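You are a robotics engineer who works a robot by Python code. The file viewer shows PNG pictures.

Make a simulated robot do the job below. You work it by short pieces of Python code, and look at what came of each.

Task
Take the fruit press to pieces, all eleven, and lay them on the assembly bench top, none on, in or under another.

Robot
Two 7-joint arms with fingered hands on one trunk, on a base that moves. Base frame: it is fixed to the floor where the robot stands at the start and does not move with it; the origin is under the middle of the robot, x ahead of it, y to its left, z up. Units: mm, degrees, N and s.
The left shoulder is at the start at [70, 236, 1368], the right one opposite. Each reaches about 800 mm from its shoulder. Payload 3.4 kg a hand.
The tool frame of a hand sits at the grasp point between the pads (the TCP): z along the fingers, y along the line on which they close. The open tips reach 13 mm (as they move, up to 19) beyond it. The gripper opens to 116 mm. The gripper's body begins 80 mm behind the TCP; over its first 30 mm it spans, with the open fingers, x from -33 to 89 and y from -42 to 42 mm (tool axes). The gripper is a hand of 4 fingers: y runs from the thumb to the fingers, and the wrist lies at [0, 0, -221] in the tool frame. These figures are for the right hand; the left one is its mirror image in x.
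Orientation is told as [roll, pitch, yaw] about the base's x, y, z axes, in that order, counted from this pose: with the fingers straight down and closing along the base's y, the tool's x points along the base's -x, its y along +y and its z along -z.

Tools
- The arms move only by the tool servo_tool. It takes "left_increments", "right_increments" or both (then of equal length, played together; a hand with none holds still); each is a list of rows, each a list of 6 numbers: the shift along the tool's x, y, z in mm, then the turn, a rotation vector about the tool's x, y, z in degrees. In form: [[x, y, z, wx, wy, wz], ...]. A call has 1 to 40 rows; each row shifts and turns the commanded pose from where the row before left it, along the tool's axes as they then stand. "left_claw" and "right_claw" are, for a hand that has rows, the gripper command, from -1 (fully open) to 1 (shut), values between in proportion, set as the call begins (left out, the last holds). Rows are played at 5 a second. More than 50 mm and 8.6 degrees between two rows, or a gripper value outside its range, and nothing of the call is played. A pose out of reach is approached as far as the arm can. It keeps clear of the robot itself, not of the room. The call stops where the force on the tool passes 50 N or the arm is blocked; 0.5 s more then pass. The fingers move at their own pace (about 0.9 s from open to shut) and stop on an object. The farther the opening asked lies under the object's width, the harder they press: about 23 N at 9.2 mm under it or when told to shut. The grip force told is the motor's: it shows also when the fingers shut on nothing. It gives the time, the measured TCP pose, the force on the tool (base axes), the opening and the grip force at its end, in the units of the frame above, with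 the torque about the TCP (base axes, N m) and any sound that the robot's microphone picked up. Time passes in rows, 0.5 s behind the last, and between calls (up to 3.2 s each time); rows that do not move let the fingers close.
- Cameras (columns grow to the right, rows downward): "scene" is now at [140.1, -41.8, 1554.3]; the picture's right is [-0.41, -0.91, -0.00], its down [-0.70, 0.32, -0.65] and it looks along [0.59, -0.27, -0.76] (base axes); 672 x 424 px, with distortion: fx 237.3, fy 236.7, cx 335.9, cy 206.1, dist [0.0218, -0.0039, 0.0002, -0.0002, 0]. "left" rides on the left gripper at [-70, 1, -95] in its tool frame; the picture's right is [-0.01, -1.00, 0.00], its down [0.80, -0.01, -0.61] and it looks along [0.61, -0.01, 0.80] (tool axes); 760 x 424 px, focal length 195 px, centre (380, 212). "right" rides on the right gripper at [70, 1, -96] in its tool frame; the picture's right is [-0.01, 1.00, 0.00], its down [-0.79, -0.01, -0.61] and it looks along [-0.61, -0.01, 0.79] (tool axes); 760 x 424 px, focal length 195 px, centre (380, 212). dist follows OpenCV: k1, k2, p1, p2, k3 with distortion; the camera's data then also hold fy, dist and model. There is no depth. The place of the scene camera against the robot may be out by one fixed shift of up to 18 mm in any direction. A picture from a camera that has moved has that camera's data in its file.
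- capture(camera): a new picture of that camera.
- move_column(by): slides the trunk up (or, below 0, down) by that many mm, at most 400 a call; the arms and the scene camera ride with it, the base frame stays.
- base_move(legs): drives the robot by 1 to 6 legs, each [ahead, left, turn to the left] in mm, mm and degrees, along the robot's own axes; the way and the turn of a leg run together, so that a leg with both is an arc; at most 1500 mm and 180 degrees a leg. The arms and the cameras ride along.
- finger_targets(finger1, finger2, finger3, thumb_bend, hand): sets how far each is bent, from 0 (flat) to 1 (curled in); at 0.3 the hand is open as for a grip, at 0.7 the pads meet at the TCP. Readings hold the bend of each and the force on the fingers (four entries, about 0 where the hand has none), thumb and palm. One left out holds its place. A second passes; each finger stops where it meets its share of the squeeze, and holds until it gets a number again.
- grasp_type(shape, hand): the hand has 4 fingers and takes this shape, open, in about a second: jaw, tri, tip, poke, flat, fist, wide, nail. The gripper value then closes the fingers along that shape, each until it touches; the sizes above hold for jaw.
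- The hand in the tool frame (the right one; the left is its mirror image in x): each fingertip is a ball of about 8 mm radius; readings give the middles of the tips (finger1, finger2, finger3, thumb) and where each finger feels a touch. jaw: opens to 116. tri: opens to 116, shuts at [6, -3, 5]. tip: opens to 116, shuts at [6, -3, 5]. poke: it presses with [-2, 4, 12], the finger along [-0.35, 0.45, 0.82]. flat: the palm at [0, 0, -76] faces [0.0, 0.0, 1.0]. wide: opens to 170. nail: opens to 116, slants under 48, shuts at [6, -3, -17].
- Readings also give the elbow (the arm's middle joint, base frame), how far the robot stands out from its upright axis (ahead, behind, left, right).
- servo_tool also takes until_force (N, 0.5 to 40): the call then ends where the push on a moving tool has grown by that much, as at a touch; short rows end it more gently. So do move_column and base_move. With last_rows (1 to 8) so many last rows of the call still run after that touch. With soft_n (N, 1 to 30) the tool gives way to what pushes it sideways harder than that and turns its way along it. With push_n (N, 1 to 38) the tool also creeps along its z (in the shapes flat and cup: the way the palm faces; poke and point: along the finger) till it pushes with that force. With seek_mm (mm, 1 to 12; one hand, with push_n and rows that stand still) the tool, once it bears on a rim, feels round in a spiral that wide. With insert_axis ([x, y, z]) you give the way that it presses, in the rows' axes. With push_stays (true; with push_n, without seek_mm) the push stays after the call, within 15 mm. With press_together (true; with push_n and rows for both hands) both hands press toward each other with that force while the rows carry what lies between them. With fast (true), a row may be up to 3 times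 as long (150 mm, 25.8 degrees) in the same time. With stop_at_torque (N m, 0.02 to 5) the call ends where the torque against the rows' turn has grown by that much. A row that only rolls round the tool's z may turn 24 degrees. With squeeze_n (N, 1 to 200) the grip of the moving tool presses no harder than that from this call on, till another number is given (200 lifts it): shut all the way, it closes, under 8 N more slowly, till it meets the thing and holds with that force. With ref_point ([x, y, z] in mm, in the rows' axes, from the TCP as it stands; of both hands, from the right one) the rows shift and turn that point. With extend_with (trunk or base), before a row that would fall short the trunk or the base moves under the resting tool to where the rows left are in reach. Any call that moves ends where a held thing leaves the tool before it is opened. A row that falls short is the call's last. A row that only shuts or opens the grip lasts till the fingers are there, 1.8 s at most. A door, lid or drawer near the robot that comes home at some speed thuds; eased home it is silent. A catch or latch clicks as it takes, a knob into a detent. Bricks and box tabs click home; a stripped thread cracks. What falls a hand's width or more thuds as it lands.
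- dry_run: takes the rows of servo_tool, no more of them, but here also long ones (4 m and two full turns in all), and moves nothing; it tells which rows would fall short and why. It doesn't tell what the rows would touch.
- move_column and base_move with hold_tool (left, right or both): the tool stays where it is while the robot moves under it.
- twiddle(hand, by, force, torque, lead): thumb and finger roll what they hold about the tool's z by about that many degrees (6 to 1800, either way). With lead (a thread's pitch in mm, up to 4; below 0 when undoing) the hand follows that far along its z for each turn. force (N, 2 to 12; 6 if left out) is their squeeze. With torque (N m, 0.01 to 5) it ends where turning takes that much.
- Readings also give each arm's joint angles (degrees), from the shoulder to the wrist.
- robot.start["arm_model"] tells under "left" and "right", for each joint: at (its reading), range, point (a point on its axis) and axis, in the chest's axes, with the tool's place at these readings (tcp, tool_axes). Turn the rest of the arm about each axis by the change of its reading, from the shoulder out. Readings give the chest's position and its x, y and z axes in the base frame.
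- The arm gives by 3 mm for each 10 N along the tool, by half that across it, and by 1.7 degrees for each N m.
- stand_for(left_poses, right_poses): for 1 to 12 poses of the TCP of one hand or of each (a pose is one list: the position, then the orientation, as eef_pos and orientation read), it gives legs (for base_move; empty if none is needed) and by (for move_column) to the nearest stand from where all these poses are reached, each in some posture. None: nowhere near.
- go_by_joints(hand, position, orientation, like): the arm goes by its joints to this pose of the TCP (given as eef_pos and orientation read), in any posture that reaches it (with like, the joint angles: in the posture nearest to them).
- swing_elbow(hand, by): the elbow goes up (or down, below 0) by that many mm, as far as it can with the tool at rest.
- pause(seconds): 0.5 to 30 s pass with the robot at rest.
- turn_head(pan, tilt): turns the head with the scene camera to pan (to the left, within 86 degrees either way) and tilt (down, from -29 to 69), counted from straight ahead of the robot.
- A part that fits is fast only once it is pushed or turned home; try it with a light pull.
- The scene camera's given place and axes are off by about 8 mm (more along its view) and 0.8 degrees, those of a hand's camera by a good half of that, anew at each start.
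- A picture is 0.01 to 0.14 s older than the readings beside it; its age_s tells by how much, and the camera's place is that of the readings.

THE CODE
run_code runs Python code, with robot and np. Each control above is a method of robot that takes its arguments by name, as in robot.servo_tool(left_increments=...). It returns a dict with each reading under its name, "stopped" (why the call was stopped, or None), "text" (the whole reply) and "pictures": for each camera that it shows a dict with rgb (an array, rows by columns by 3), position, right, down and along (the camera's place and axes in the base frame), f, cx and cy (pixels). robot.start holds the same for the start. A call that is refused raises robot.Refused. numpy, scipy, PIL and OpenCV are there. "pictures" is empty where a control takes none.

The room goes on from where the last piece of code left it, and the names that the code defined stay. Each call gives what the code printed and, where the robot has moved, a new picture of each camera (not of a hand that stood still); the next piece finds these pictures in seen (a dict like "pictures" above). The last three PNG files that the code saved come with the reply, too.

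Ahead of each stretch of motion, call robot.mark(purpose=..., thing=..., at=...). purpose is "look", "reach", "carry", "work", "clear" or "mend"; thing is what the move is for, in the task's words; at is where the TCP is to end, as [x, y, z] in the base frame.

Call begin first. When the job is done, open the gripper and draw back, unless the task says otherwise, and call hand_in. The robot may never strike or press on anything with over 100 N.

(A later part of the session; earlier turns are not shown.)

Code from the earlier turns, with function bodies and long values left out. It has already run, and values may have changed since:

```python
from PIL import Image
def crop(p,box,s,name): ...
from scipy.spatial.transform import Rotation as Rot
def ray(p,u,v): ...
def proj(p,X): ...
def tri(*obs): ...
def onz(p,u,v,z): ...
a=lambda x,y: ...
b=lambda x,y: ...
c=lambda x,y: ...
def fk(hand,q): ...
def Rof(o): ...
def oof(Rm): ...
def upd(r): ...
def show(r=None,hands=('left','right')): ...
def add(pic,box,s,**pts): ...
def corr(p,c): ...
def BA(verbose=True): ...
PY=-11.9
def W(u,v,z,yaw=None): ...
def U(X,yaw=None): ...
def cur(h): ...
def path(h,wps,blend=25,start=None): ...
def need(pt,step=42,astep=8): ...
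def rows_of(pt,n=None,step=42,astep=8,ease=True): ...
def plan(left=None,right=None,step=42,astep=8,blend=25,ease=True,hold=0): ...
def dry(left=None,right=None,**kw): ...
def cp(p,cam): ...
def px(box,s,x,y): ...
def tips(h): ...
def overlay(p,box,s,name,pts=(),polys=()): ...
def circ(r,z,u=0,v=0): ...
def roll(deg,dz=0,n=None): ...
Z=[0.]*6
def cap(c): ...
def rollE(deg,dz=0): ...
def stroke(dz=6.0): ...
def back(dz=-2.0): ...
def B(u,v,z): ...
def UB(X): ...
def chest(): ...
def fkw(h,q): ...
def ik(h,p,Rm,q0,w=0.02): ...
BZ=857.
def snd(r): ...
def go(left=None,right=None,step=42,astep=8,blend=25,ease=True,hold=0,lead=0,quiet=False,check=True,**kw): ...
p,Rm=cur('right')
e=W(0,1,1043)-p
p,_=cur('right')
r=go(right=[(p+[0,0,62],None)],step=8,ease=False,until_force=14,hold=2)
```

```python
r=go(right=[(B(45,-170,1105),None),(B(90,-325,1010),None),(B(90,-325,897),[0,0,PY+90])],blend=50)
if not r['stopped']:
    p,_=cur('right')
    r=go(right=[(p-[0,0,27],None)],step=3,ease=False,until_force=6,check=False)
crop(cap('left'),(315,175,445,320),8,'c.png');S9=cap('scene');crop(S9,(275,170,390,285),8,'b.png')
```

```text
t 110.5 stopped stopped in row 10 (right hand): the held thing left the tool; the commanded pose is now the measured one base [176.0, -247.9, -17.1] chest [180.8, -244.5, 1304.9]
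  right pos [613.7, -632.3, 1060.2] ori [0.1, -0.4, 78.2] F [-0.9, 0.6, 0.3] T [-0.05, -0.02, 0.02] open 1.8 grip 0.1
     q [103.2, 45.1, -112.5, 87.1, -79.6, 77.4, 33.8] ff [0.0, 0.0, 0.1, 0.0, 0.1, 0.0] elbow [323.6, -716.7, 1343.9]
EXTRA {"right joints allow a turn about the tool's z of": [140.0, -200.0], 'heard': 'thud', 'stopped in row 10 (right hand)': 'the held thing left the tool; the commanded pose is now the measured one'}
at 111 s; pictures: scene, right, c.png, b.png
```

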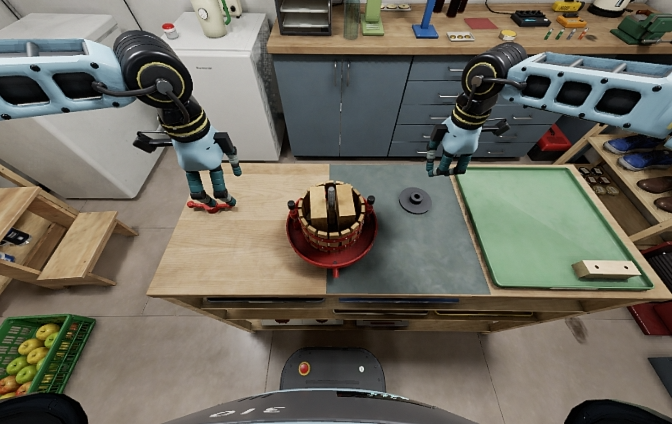

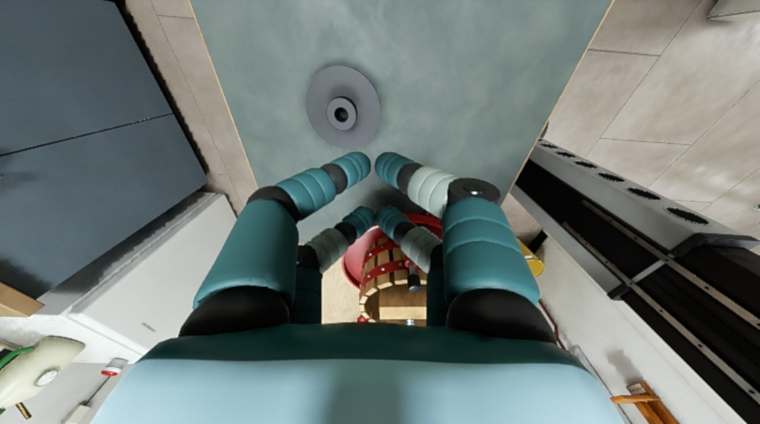

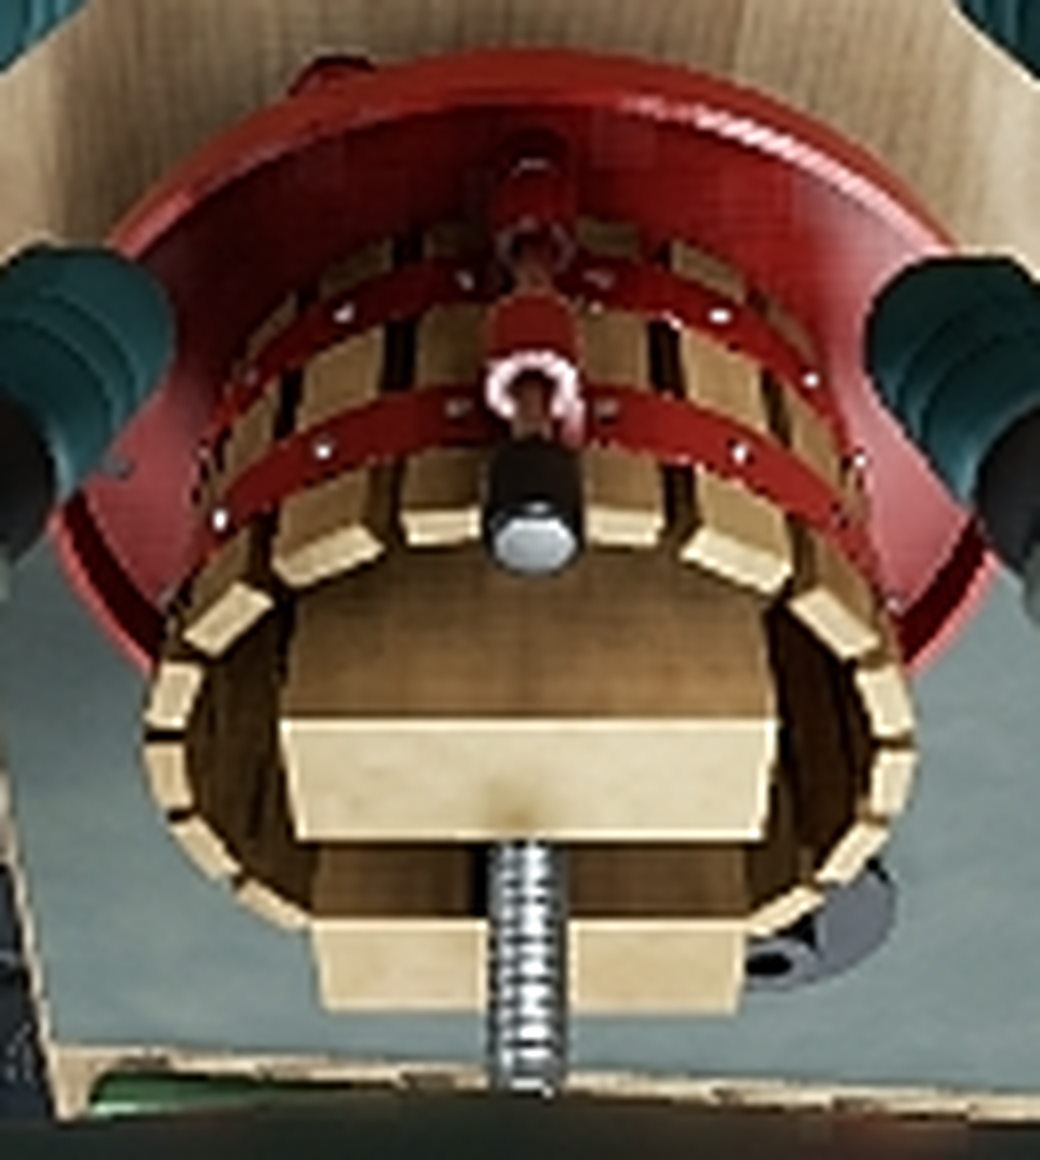

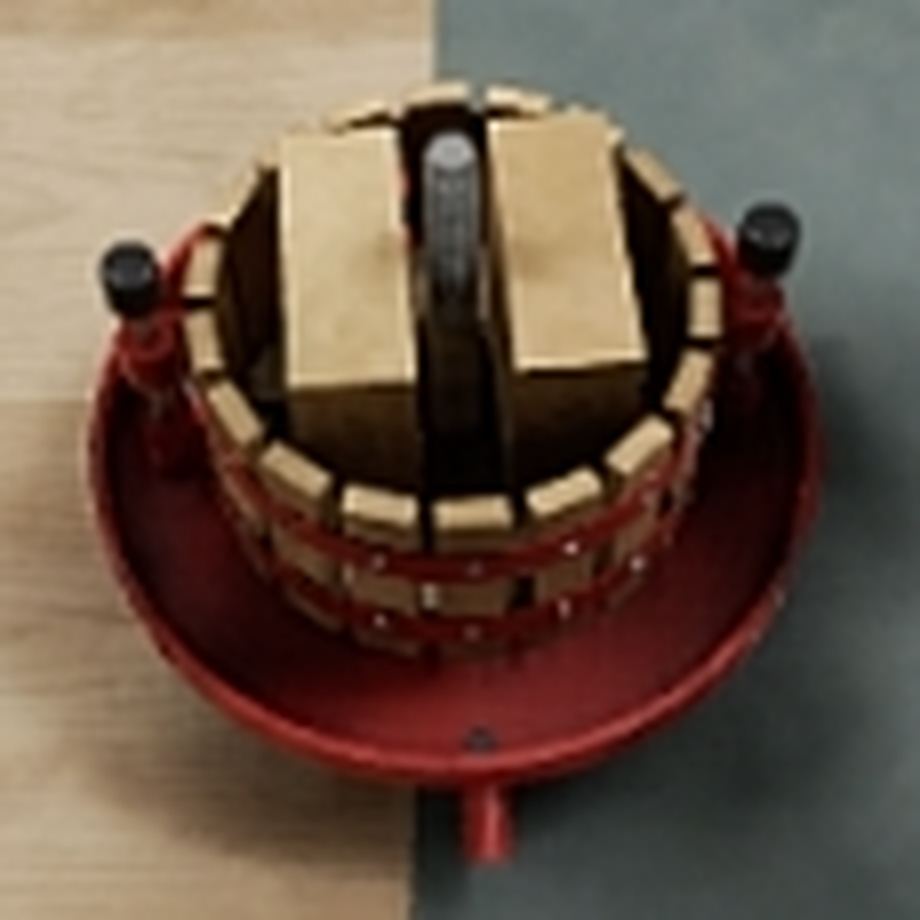

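```python
s9=cp(S9,'scene');r9=cp(seen['right'],'right')
print('plate',UB(onz(r9,341,114,BZ+26)),UB(onz(s9,416,197,BZ+26)))
for n,(x,y) in dict(LF=(288,389),LFi=(416,379),LB=(277,137),LBi=(399,128),RFi=(517,368),RF=(645,361),RBi=(486,120),RB=(606,113)).items(): print(n,U(onz(s9,*px((275,170),8,x,y),1020)))
l9=cp(cap('left'),'left')
for n,(x,y) in dict(LF=(279,718),LFi=(298,838),LB=(777,719),LBi=(760,840),RFi=(311,920),RF=(324,1008),RBi=(747,920),RB=(737,1011)).items(): print(n,U(onz(l9,*px((315,175),8,x,y),1020)))
robot.mark(purpose='reach',thing='left wooden block of the fruit press',at=W(0,32,1012).tolist())
r=upd(robot.grasp_type(shape='tri',hand='left'));print(r['left_fingertips'],r['left_opening'],r['left_bend'])
```

```text
plate [ 116.1 -256.2  883. ] [ 112.1 -256.2  883. ]
LF [ -45.9   49.3 1020. ]
LFi [ -45.3   13.9 1020. ]
LB [  43.2   50.7 1020. ]
LBi [  43.9   13.8 1020. ]
RFi [ -43.9  -14.4 1020. ]
RF [ -44.3  -50.4 1020. ]
RBi [  45.1  -12.8 1020. ]
RB [  45.1  -49.7 1020. ]
LF [ -47.2   48.9 1020. ]
LFi [ -46.7   11.5 1020. ]
LB [  43.9   49.3 1020. ]
LBi [  44.6   11.5 1020. ]
RFi [ -46.2  -17.7 1020. ]
RF [ -45.9  -53.  1020. ]
RBi [  44.8  -17.1 1020. ]
RB [  46.1  -53.7 1020. ]
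[[-18.6, 65.0, 5.4], [19.3, 65.5, 5.3], [19.2, -65.2, 5.0], [-19.7, -64.9, 4.7]] 115.6 [0.3, 0.31, 0.31, 0.3]
at 111 s; pictures: scene, left
```

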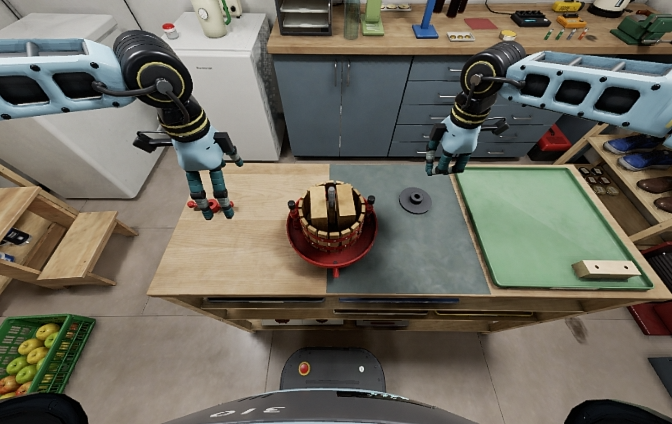

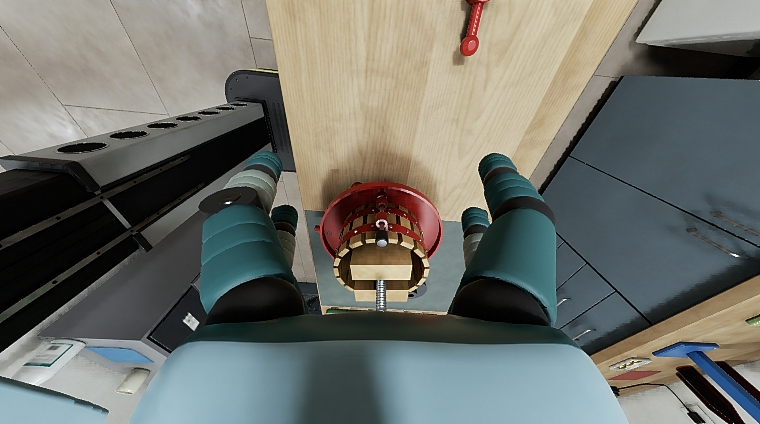

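```python
r=robot.capture(camera='scene');print([k for k in r.keys()][:8]);
if 'left_eef_pos' in r: upd(r);show(r)
def axis(u,v,z=0,yaw=None): return W(u,v,z,yaw)-W(0,0,0,yaw)
def tilt(Rm,ax,deg): return Rot.from_rotvec(np.array(ax)/np.linalg.norm(ax)*np.radians(deg)).as_matrix()@Rm
Rbase=Rof([0,0,PY+90])
RLb=tilt(Rbase,axis(1,0),-16);RRb=tilt(Rbase,axis(1,0),16)
print(U(W(0,0,0)+100*RLb[:,2]),U(W(0,0,0)+100*RRb[:,2]))
OFF={'left':np.array([19,0,4.5]),'right':np.array([-19,0,4.5])}   # finger2/finger3 pair
def tcp(h,pc,Rm): return np.array(pc)-Rm@OFF[h]
def pinch(h):
    p,Rm=cur(h);return p+Rm@OFF[h]
Lw=[(tcp('left',W(-1,60,1085),RLb),RLb),(tcp('left',W(-1,32,1050),RLb),RLb)]
Rw=[(tcp('right',W(0,-150,1085),RRb),RRb)]
r=go(left=Lw,right=Rw,step=32,right_claw=-1,hold=1)
print(U(pinch('left')),U(pinch('right')))
```

```text
['stopped', 'text', 'taken', 'pictures']
[ -0.  -27.6 -96.1] [  0.   27.6 -96.1]
t 114.5 stopped None base [176.0, -247.8, -17.1] chest [181.1, -244.2, 1307.3]
  left pos [634.0, -325.8, 1045.5] ori [0.0, 16.0, 78.3] F [0.1, 0.5, 0.3] T [-0.03, 0.01, -0.03] open 115.7 grip 0.0
     q [103.7, 34.2, -114.3, 103.8, -76.7, 56.5, 68.8] ff [0.0, 0.0, 0.0, 0.1, 0.0, 0.0] elbow [576.8, 15.3, 1351.7]
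  right pos [588.5, -542.4, 1084.0] ori [-0.2, -15.9, 78.1] F [0.9, 0.7, 0.2] T [0.01, 0.0, -0.03] open 115.7 grip 0.0
     q [103.3, 50.8, -108.0, 101.2, -71.3, 70.1, 40.3] ff [0.0, 0.0, 0.1, 0.1, 0.0, 0.1] elbow [301.8, -733.2, 1342.6]
EXTRA {"left joints allow a turn about the tool's z of": [240.0, -120.0], "right joints allow a turn about the tool's z of": [140.0, -210.0]}
[  -0.6   31.8 1046.4] [  -0.5 -150.6 1084.9]
at 115 s; pictures: scene, right, left
```

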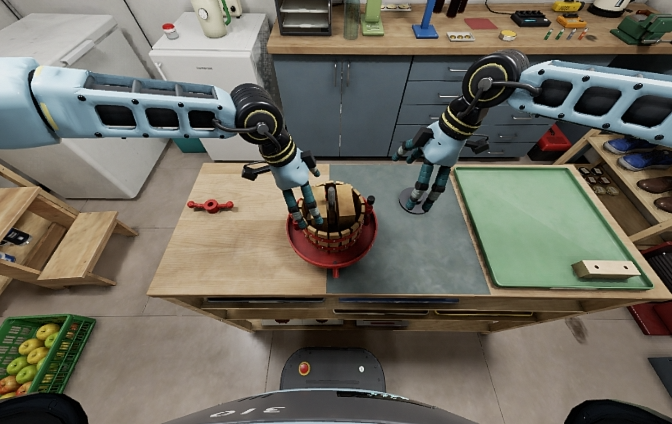

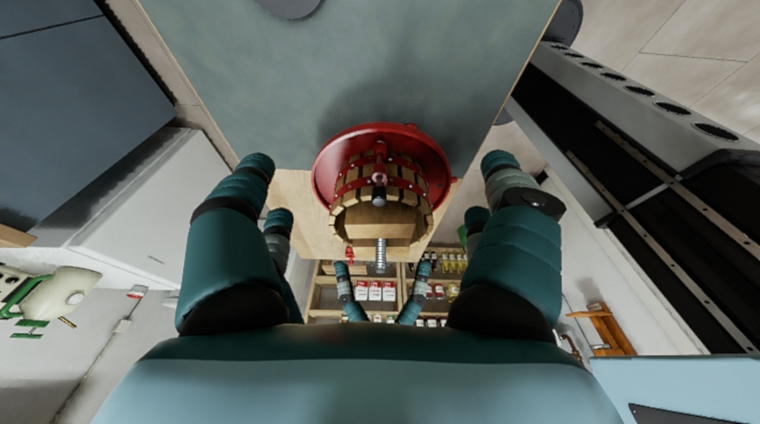

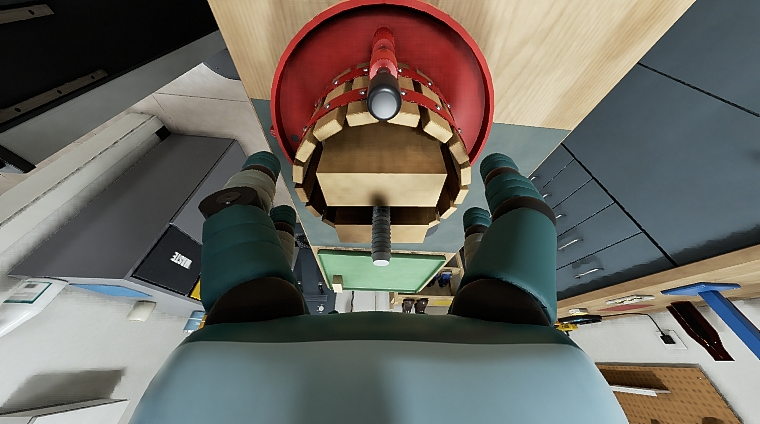

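```python
P10=dict(seen);l10=cp(P10['left'],'left');r10=cp(P10['right'],'right')
def rect(u0,u1,v0,v1,z): return np.array([W(u0,v0,z),W(u1,v0,z),W(u1,v1,z),W(u0,v1,z),W(u0,v0,z)])
M=[rect(-45.5,44.5,13.5,49.5,1020),rect(-45,45,-14,-50,1020),circ(79,1000),circ(70,1000),circ(8,1018,0,94.4),circ(8,1018,0,-94.4),circ(6.3,1065),circ(122,920)]
overlay(l10,(265,0,500,275),4,'a.png',[],M)
overlay(r10,(305,115,460,280),6,'b.png',[],M)
crop(P10['left'],(340,10,430,140),9,'c.png')
```

```text
at 115 s; pictures: a.png, b.png, c.png
```

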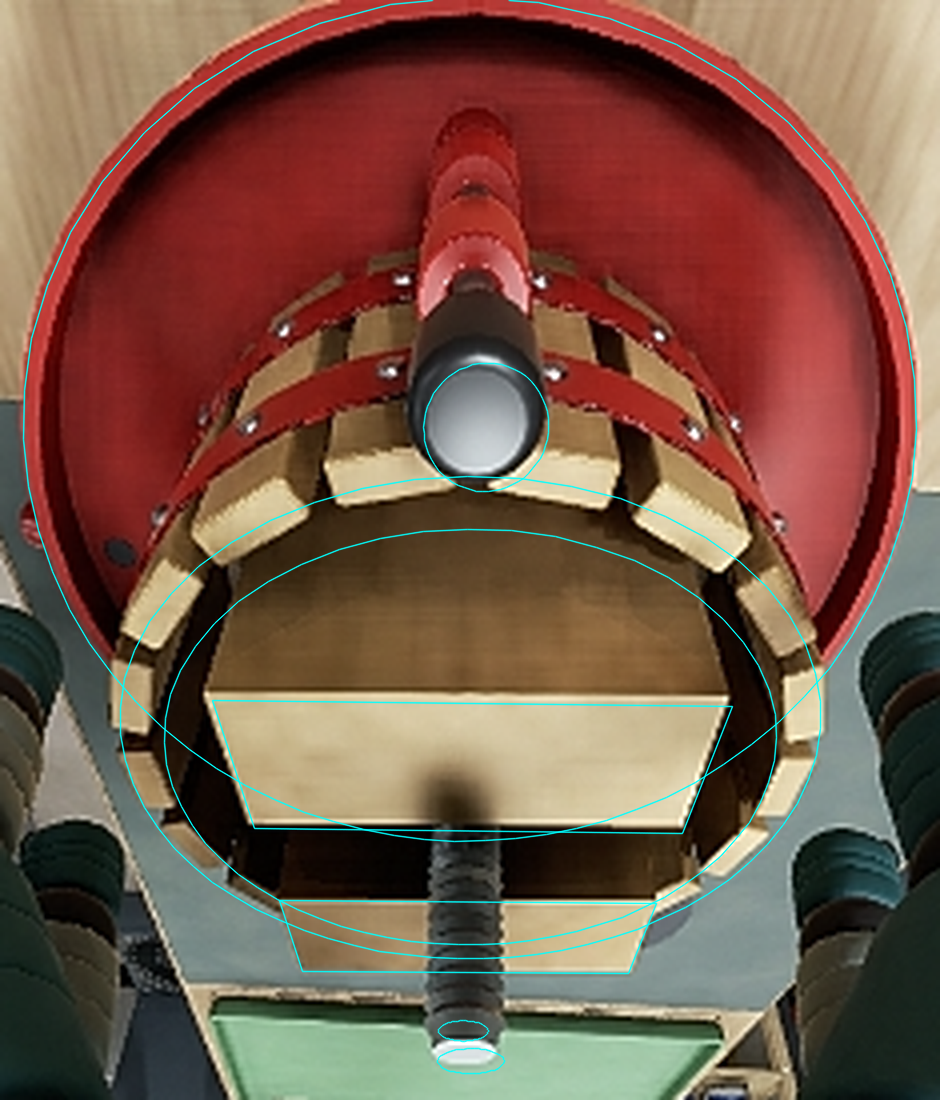

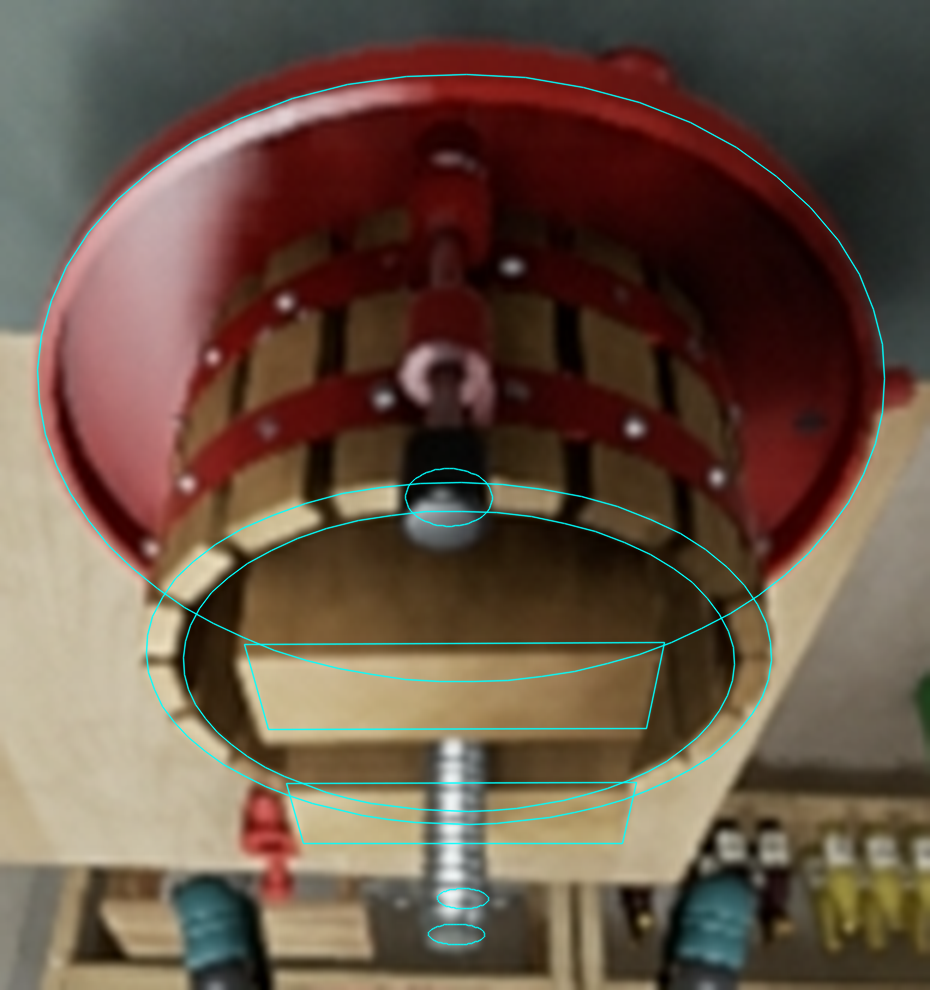

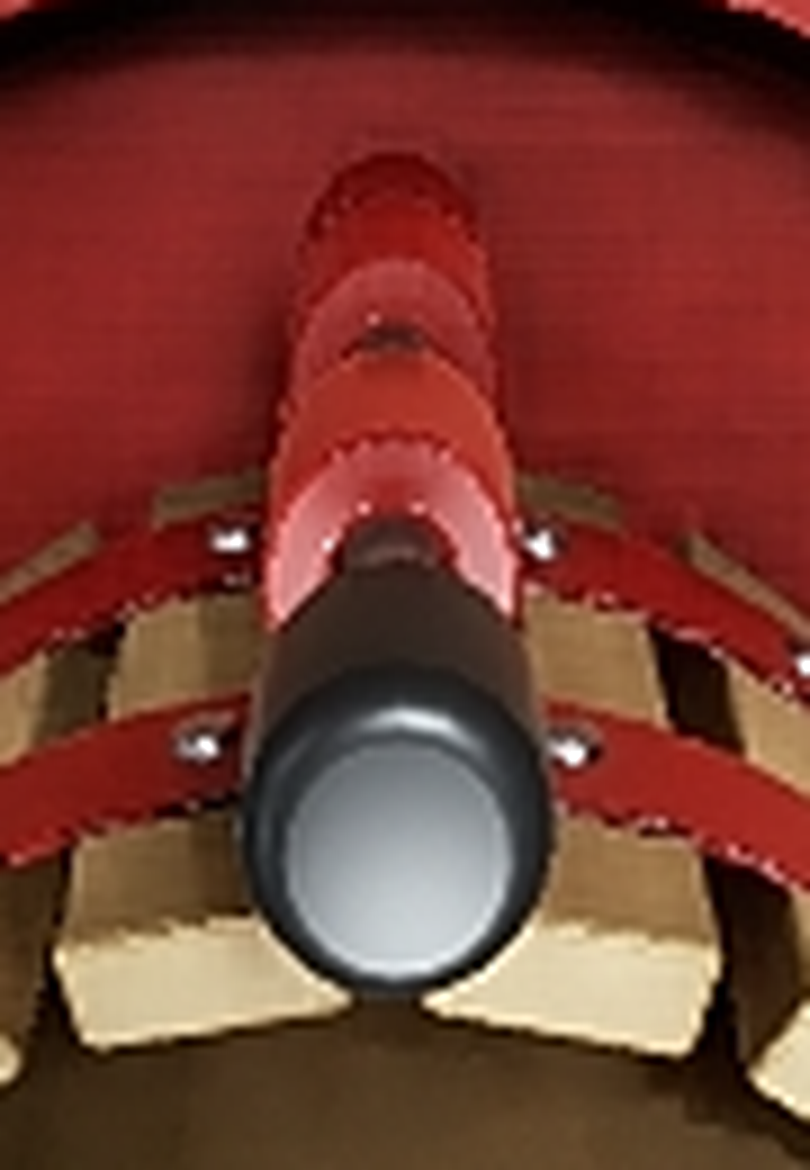

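```python
r=go(left=[(tcp('left',W(-1,32,1010),RLb),RLb)],step=8,ease=False,until_force=5,hold=1)
print(U(pinch('left')))
if not r['stopped']:
    r=upd(robot.finger_targets(finger2=0.7,finger3=0.7,hand='left'));show(r,['left']);snd(r);print(r['left_fingertips'],r['left_bend'],U(pinch('left')))
crop(cap('right'),(320,170,450,280),8,'b.png')
```

```text
t 116.5 stopped None base [176.0, -247.8, -17.1] chest [181.1, -244.4, 1307.3]
  left pos [633.8, -325.6, 1009.9] ori [0.2, 15.8, 77.8] F [0.5, -0.1, -0.4] T [0.02, -0.02, 0.01] open 115.7 grip 0.2
     q [99.7, 33.0, -116.1, 102.0, -79.7, 53.1, 68.2] ff [0.0, 0.0, 0.0, 0.0, 0.0, 0.0] elbow [582.2, 12.2, 1336.4]
EXTRA {"left joints allow a turn about the tool's z of": [240.0, -120.0]}
[  -1.    31.9 1010.7]
t 117.6 stopped None base [176.0, -247.8, -17.1] chest [181.0, -244.4, 1307.4]
  left pos [633.5, -325.2, 1009.8] ori [0.2, 15.8, 77.8] F [1.4, -0.7, 2.5] T [-0.03, 0.03, 0.0] open 116.6 grip 9.0
     q [99.8, 33.1, -116.1, 102.1, -79.7, 53.1, 68.2] ff [0.1, 7.8, 9.0, 0.0, 0.0, 0.0] elbow [581.7, 13.8, 1335.8]
EXTRA {'left_touch': [None, [17.9, 45.0, -7.9], [18.3, -45.9, -8.1], None]}
[[-19.6, 66.1, 5.5], [19.0, 51.5, 8.4], [19.2, -52.5, 8.2], [-18.7, -65.8, 5.1]] [0.3, 0.39, 0.39, 0.3] [  -1.4   32.2 1010.6]
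at 118 s; pictures: scene, left, b.png
```

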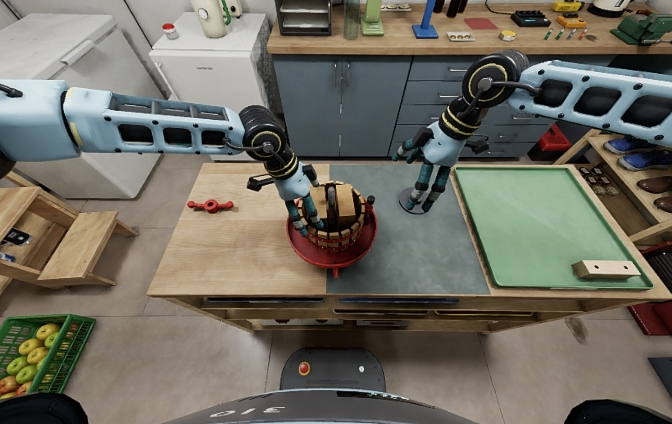

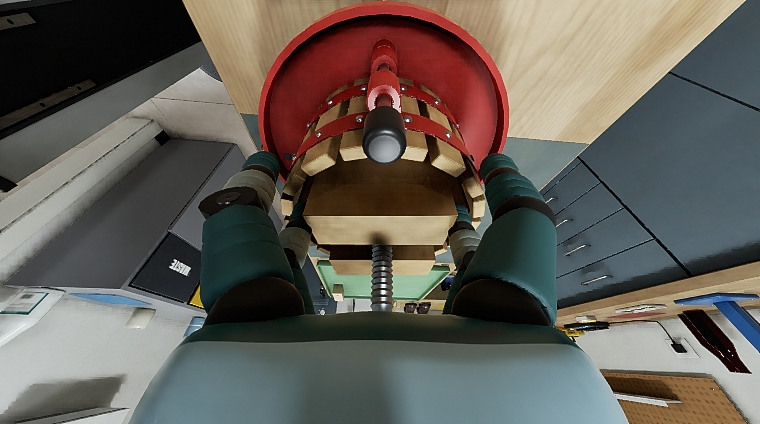

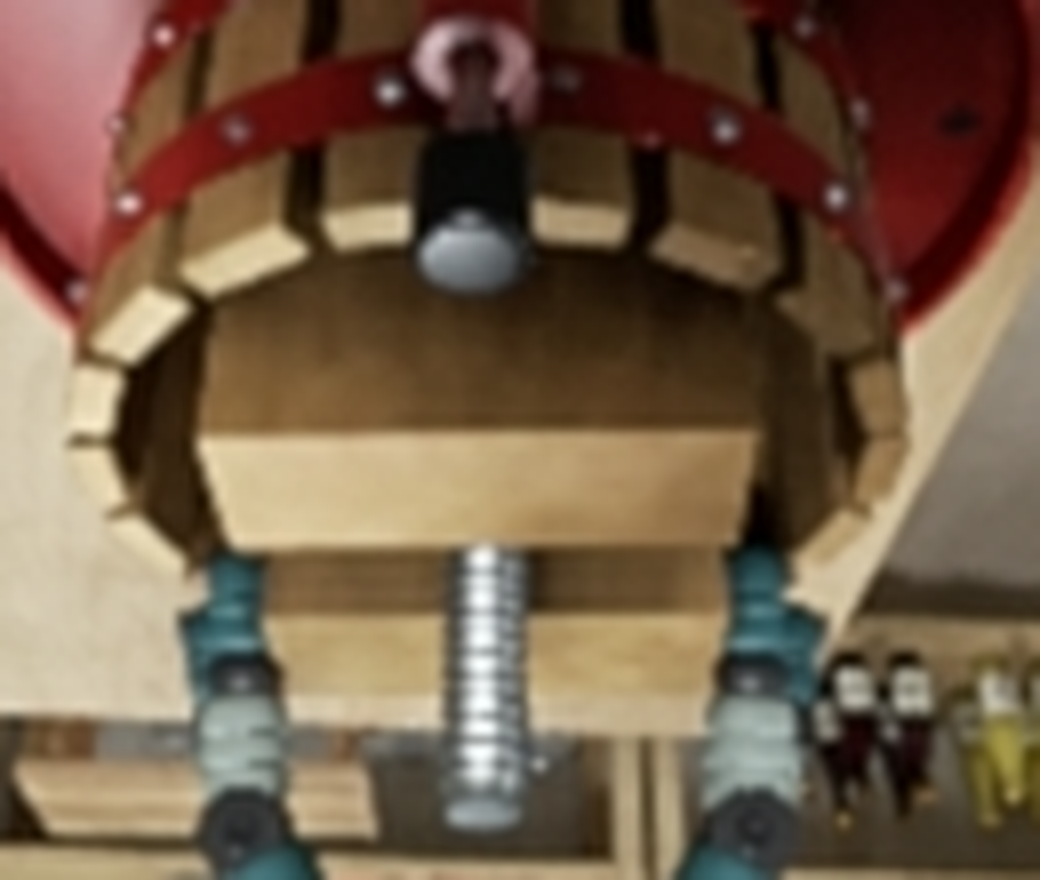

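```python
robot.mark(purpose='carry',thing='left wooden block of the fruit press',at=B(-105,410,950).tolist())
p,_=cur('left')
r=go(left=[(p+[0,0,15],None)],step=5,ease=False,hold=3);print(r['left_mean force'],r['left_fingertips'])
```

```text
t 119.0 stopped None base [176.0, -247.8, -17.1] chest [181.3, -244.4, 1307.3]
  left pos [634.2, -324.5, 1026.5] ori [0.2, 15.7, 77.8] F [0.8, 0.4, -1.5] T [0.06, -0.01, 0.03] open 116.6 grip 6.7
     q [101.4, 33.9, -115.1, 103.3, -78.7, 54.9, 68.4] ff [0.0, 7.0, 7.0, 0.1, 0.1, 0.1] elbow [581.0, 15.0, 1344.1]
EXTRA {'left_touch': [None, [17.8, 45.9, -0.8], [18.3, -44.9, -0.9], None], "left joints allow a turn about the tool's z of": [240.0, -120.0]}
[0.11, -0.13, -1.95] [[-19.6, 66.1, 5.5], [19.0, 51.5, 9.0], [19.4, -52.6, 9.4], [-18.7, -65.8, 5.1]]
at 119 s; pictures: scene, left
```

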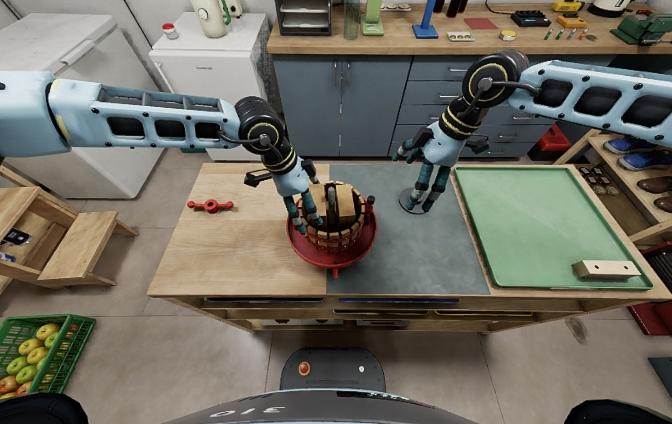

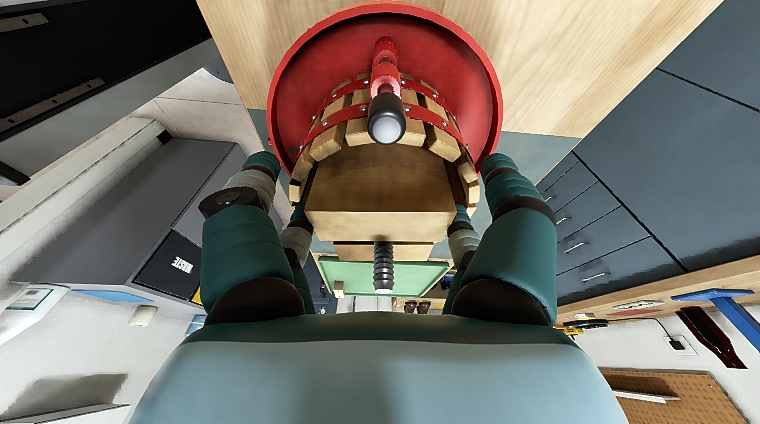

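```python
La=seen['left'];r=upd(robot.pause(seconds=3));show(r,['left']);snd(r);print(r['left_fingertips']);Lb=cap('left')
def side(ps,box,s,name):
    Image.fromarray(np.hstack([np.array(Image.fromarray(p['rgb']).crop(box).resize((int((box[2]-box[0])*s),int((box[3]-box[1])*s)),Image.LANCZOS)) for p in ps])).save(name)
side([La,Lb],(280,180,490,270),4,'a.png')
for p in (La,Lb): print(p['rgb'][205:218,340:420].mean((1,2)),p['rgb'][235:247,325:365].mean((1,2)))
crop(cap('right'),(320,170,450,290),8,'b.png')
```

```text
t 122.0 stopped None base [176.0, -247.8, -17.1] chest [181.3, -244.4, 1307.3]
  left pos [634.1, -324.5, 1026.4] ori [0.2, 15.7, 77.8] F [0.7, -0.8, -1.8] T [0.08, 0.0, 0.03] open 116.6 grip 7.2
     q [101.4, 33.9, -115.1, 103.3, -78.7, 54.8, 68.4] ff [0.1, 7.1, 7.1, 0.1, 0.0, 0.1] elbow [582.5, 15.3, 1342.3]
EXTRA {'left_touch': [None, [17.8, 45.3, -1.1], [19.1, -44.8, -0.6], None]}
[[-19.6, 66.1, 5.5], [19.0, 51.5, 9.0], [19.4, -52.6, 9.4], [-18.7, -65.8, 5.1]]
[ 50.4  49.8  50.7  49.5  50.5  45.1  38.5 234.1 199.1 194.3 193.8 194.1 194.2] [180.1 184.  183.4 182.3 186.3 203.3  41.3  34.8  33.5  67.4 174.8 152.4]
[ 38.4  37.9  38.4  37.7  38.4  34.1  29.1 189.7 159.2 155.3 155.  155.1 155.2] [143.6 147.  146.2 145.3 148.5 161.9  30.1  25.1  26.1  46.2 140.5 121.5]
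at 122 s; pictures: scene, a.png, b.png
```

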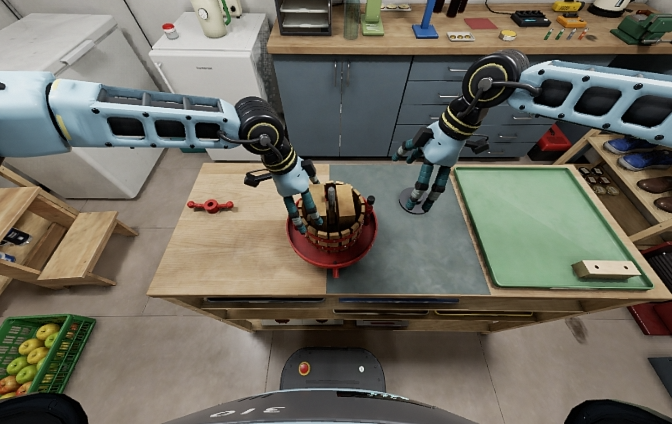

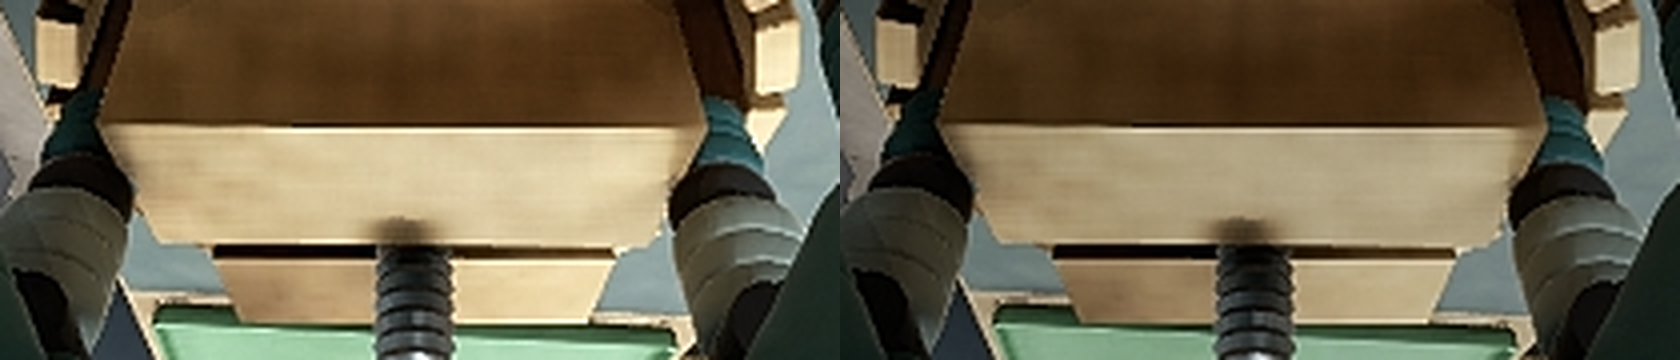

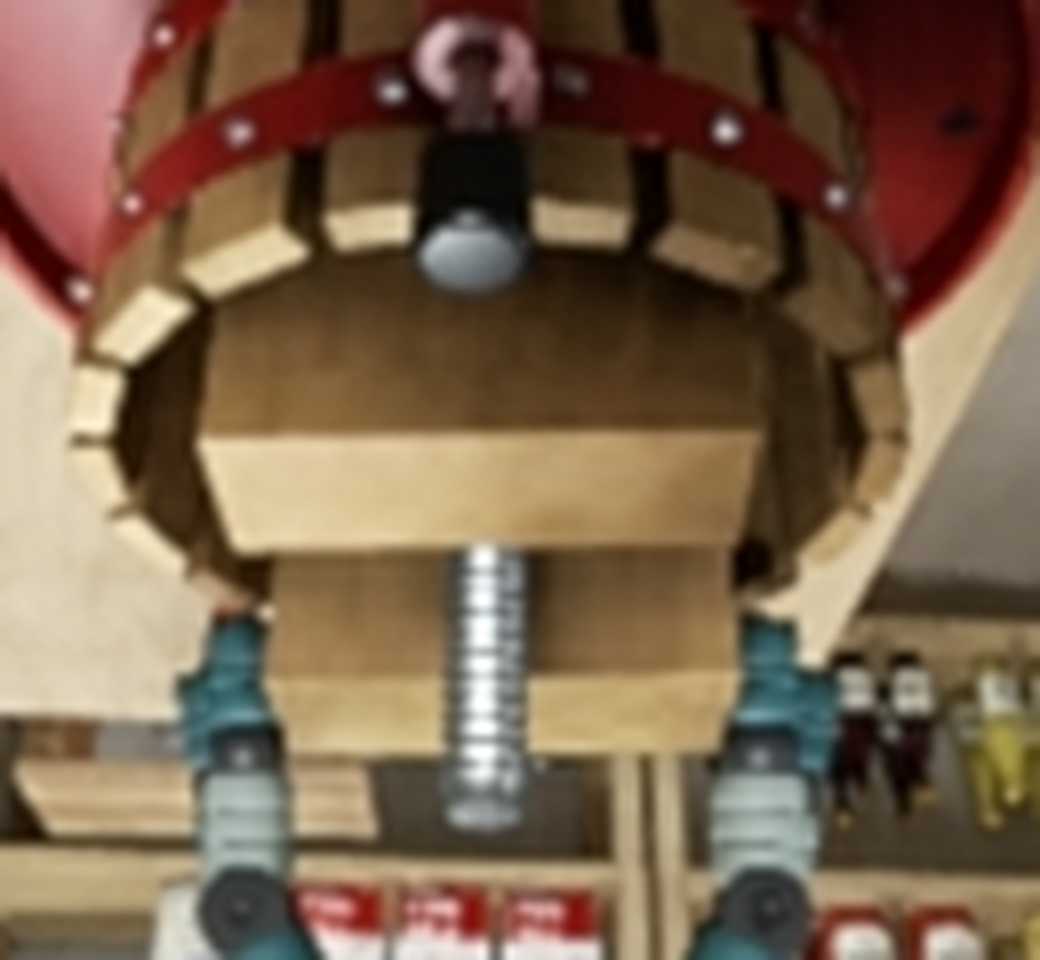

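```python
def rows_of(pt,n=None,step=42,astep=8,ease=True):
    Ps,Rs=pt;s=need(pt,step,astep)
    w=np.ones(n)
    if ease:
        k=EASE(ease)
        ramp=np.sin(np.arange(1,k+1)/(k+1)*np.pi/2)**2
        for i in range(k):
            if i<n: w[i]=min(w[i],ramp[i]);w[n-1-i]=min(w[n-1-i],ramp[i])
    ss=np.r_[0,np.cumsum(w)]/w.sum()*s[-1];fi=np.interp(ss,s,np.arange(len(s)))
    PP=[];RR=[]
    for f in fi:
        i=min(int(f),len(s)-2);t=f-i
        PP.append(Ps[i]*(1-t)+Ps[i+1]*t);RR.append(Rs[i]@Rot.from_rotvec(Rot.from_matrix(Rs[i].T@Rs[i+1]).as_rotvec()*t).as_matrix())
    return [list(map(float,np.r_[RR[i].T@(PP[i+1]-PP[i]),np.degrees(Rot.from_matrix(RR[i].T@RR[i+1]).as_rotvec())])) for i in range(n)]
EASE=lambda e: 2 if e is True else int(e)
def plan(left=None,right=None,step=42,astep=8,blend=25,ease=True,hold=0):
    pts={h:path(h,w,blend) for h,w in(('left',left),('right',right)) if w}
    n=max(int(np.ceil(need(p,step,astep)[-1])) for p in pts.values())+EASE(ease)
    return {h+'_increments':rows_of(p,n,step,astep,ease)+[[0.]*6]*hold for h,p in pts.items()}
r=go(left=[(tcp('left',W(-1,33,1135),RLb),RLb)],step=20,ease=3,hold=2);print(r['left_mean force'])
R11=cap('right');r11=cp(R11,'right');crop(R11,(305,170,460,330),6,'b.png')
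```

```text
t 124.3 stopped None base [176.0, -247.8, -17.1] chest [182.1, -245.2, 1307.7]
  left pos [632.5, -324.3, 1132.7] ori [0.1, 16.2, 78.3] F [0.2, -0.4, -3.1] T [0.02, -0.01, -0.02] open 116.6 grip 7.2
     q [111.3, 36.7, -107.9, 104.7, -68.7, 66.0, 67.9] ff [0.0, 7.1, 6.9, 0.1, 0.0, 0.0] elbow [568.2, 32.1, 1386.6]
EXTRA {'left_touch': [None, [18.1, 45.2, -1.1], [19.3, -44.6, -0.2], None], "left joints allow a turn about the tool's z of": [240.0, -130.0]}
[-0.55, 0.05, -2.07]
at 124 s; pictures: scene, left, b.png
```

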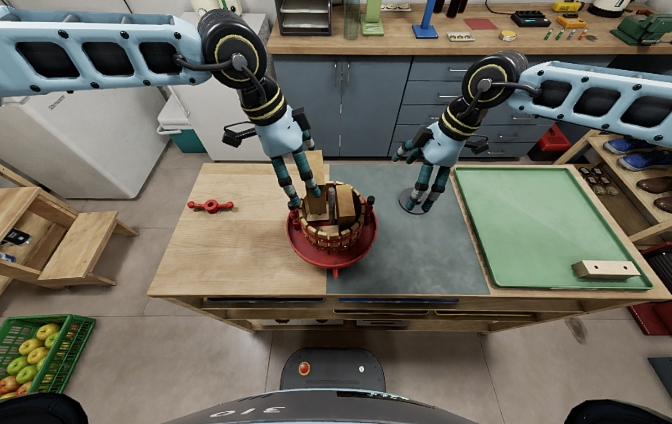

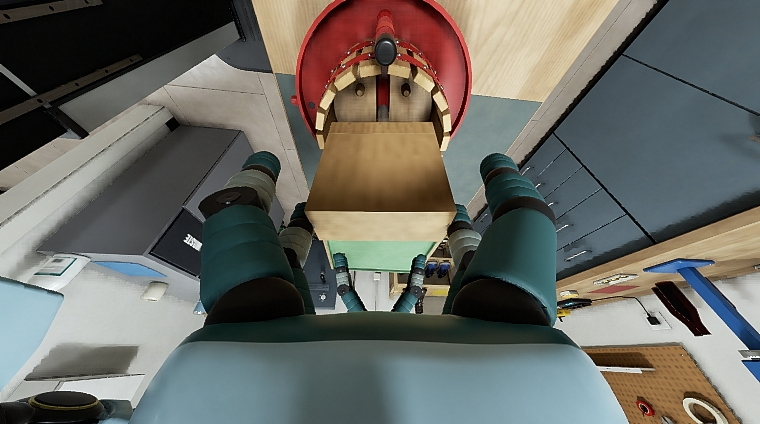

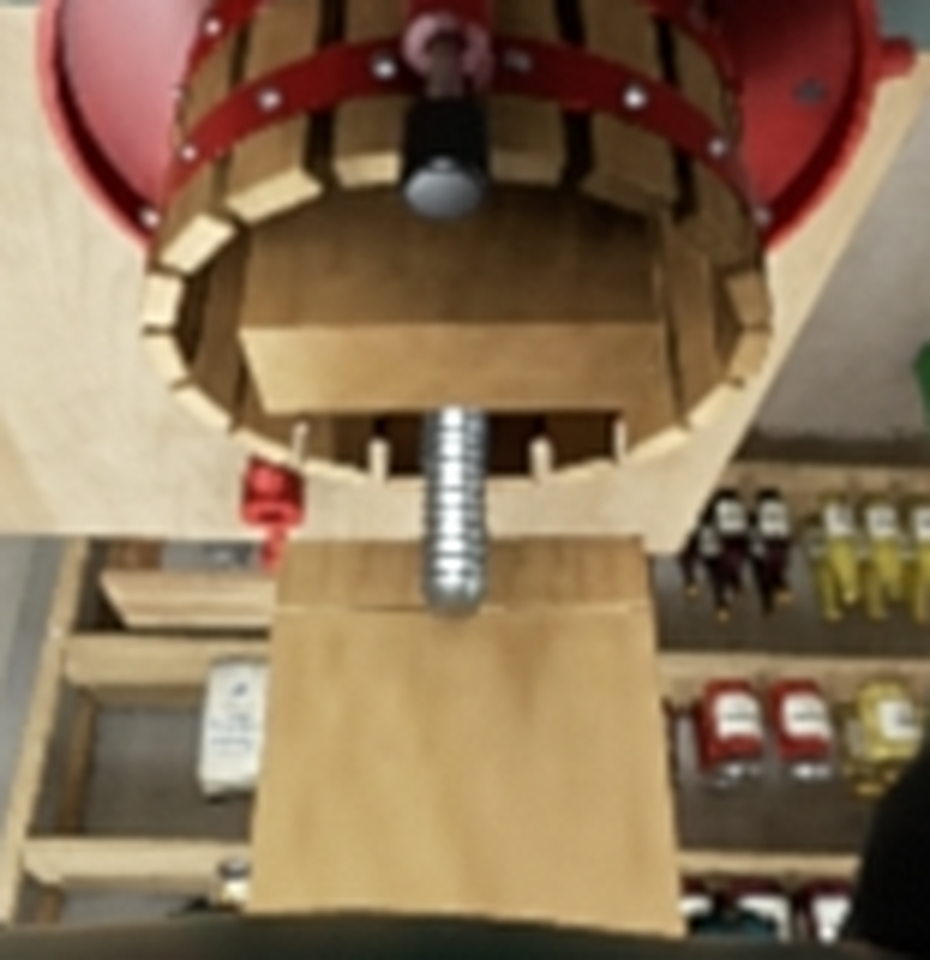

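```python
L11=seen['left'];l11=cp(L11,'left');crop(L11,(310,30,460,150),8,'a.png')
def onv(p,u,v,vv):
    o,d=ray(p,u,v);n=axis(0,1);return o+d*((W(0,vv,0)-o)@n)/(d@n)
print('pinch',U(pinch('left')))
print('bottom R cam',U(onv(r11,*px((305,170),6,460,537),15)),U(onv(r11,*px((305,170),6,460,607),15)))
print('bottom L cam',U(onv(l11,382,121.5,51)),U(onv(l11,382,133,51)),'top',U(onv(l11,382,211.5,51)))
```

```text
pinch [  -2.4   32.9 1133.7]
bottom R cam [  -0.5   15.  1042.4] [  -0.6   15.  1060. ]
bottom L cam [  -2.6   51.  1039.5] [  -2.6   51.  1057.6] top [  -2.6   51.  1139.4]
at 124 s; pictures: a.png
```

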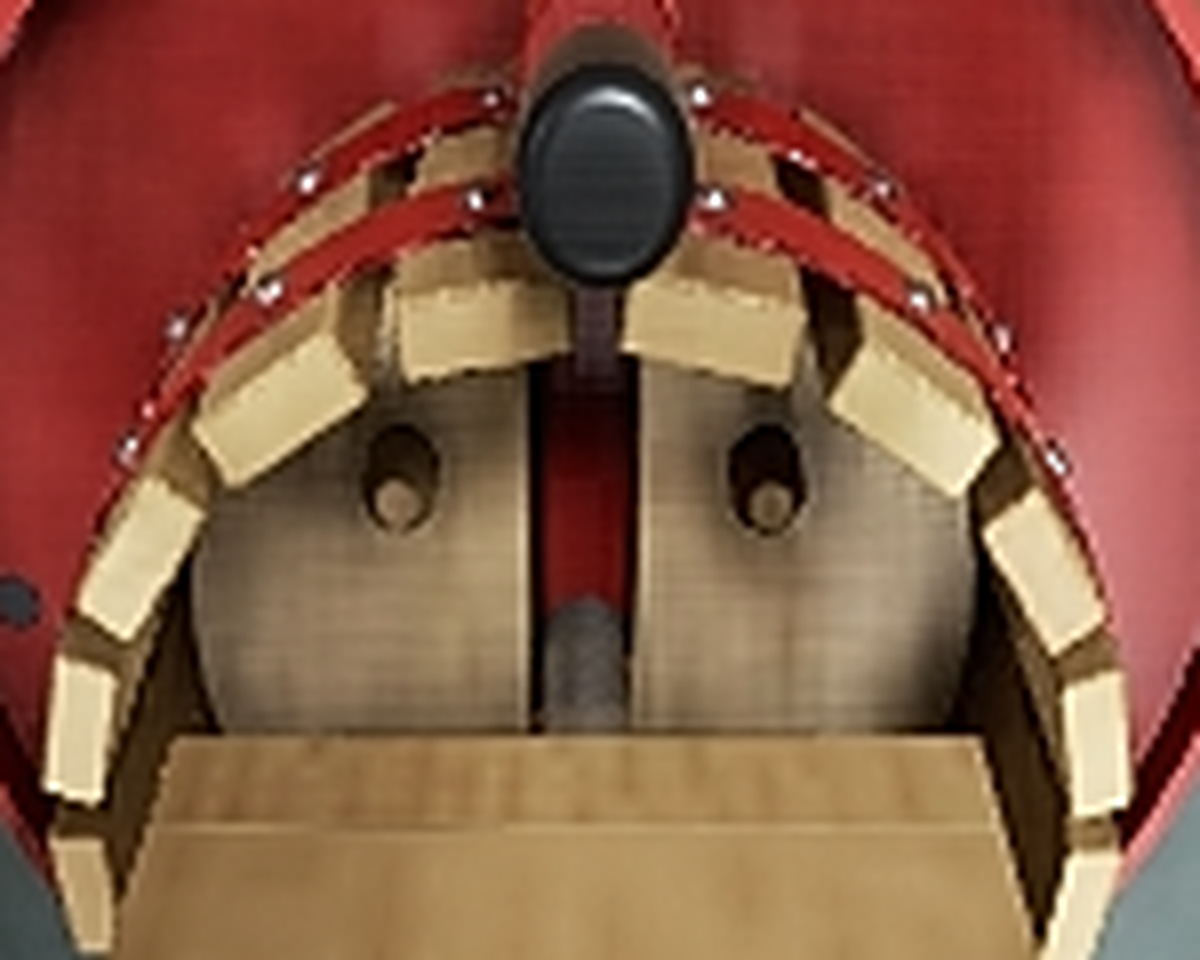

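```python
RLb2=tilt(RLb,[0,0,1],-5)
Lw=[(tcp('left',B(-35,190,1135),RLb),RLb),(tcp('left',B(-100,400,1030),RLb2),RLb2),(tcp('left',B(-100,400,964),RLb2),RLb2)]
Rw=[(tcp('right',W(0,-55,1080),RRb),RRb),(tcp('right',W(0,-32,1045),RRb),RRb)]
r=go(left=Lw,right=Rw,step=24,ease=4,blend=50)
if not r['stopped']:
    p,_=cur('left')
    r=go(left=[(p-[0,0,24],None)],step=2.5,ease=False,until_force=2.5,check=False,hold=0)
    print(UB(pinch('left')),U(pinch('right')))
```

```text
t 130.3 stopped None base [176.0, -247.8, -17.1] chest [180.9, -242.4, 1304.1]
  left pos [654.7, 53.1, 963.6] ori [-0.3, 15.8, 72.9] F [0.0, 0.0, -1.3] T [0.05, -0.03, 0.0] open 116.6 grip 7.1
     q [96.2, 92.9, -118.5, 103.3, -78.8, 65.7, 5.0] ff [0.0, 7.2, 7.0, 0.1, 0.1, 0.1] elbow [405.1, 219.3, 1291.1]
  right pos [613.1, -422.6, 1044.1] ori [0.0, -16.1, 78.0] F [0.5, 0.4, 0.8] T [0.01, -0.03, 0.01] open 115.7 grip 0.1
     q [99.1, 32.0, -108.8, 97.5, -74.6, 61.6, 54.8] ff [0.1, 0.0, 0.1, 0.0, 0.0, 0.0] elbow [376.0, -681.5, 1334.2]
EXTRA {'left_touch': [None, [18.1, 43.7, -1.3], [18.3, -46.4, -0.3], None], "left joints allow a turn about the tool's z of": [170.0, -160.0], "right joints allow a turn about the tool's z of": [140.0, -220.0]}
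t 132.3 stopped stopped in row 7 (left hand): the force on the tool changed by as much as was asked; the commanded pose now lies on the row's line, as far along as the tool got base [176.0, -247.8, -17.1] chest [181.1, -242.2, 1304.0]
  left pos [654.0, 54.1, 950.8] ori [-0.2, 15.9, 73.0] F [-0.9, 0.0, -1.2] T [0.03, 0.04, 0.0] open 116.6 grip 7.1
     q [94.6, 91.9, -119.2, 102.0, -78.3, 63.6, 4.0] ff [0.0, 7.2, 7.0, 0.1, 0.0, 0.0] elbow [411.1, 218.3, 1288.5]
EXTRA {'left_touch': [None, [18.7, 44.0, 0.3], [19.5, -46.5, -0.6], None], "left joints allow a turn about the tool's z of": [170.0, -160.0], 'stopped in row 7 (left hand)': "the force on the tool changed by as much as was asked; the commanded pose now lies on the row's line, as far along as the tool got"}
[-99.2 400.1 951.7] [  -0.9  -27.9 1044.9]
at 132 s; pictures: scene, right, left
```

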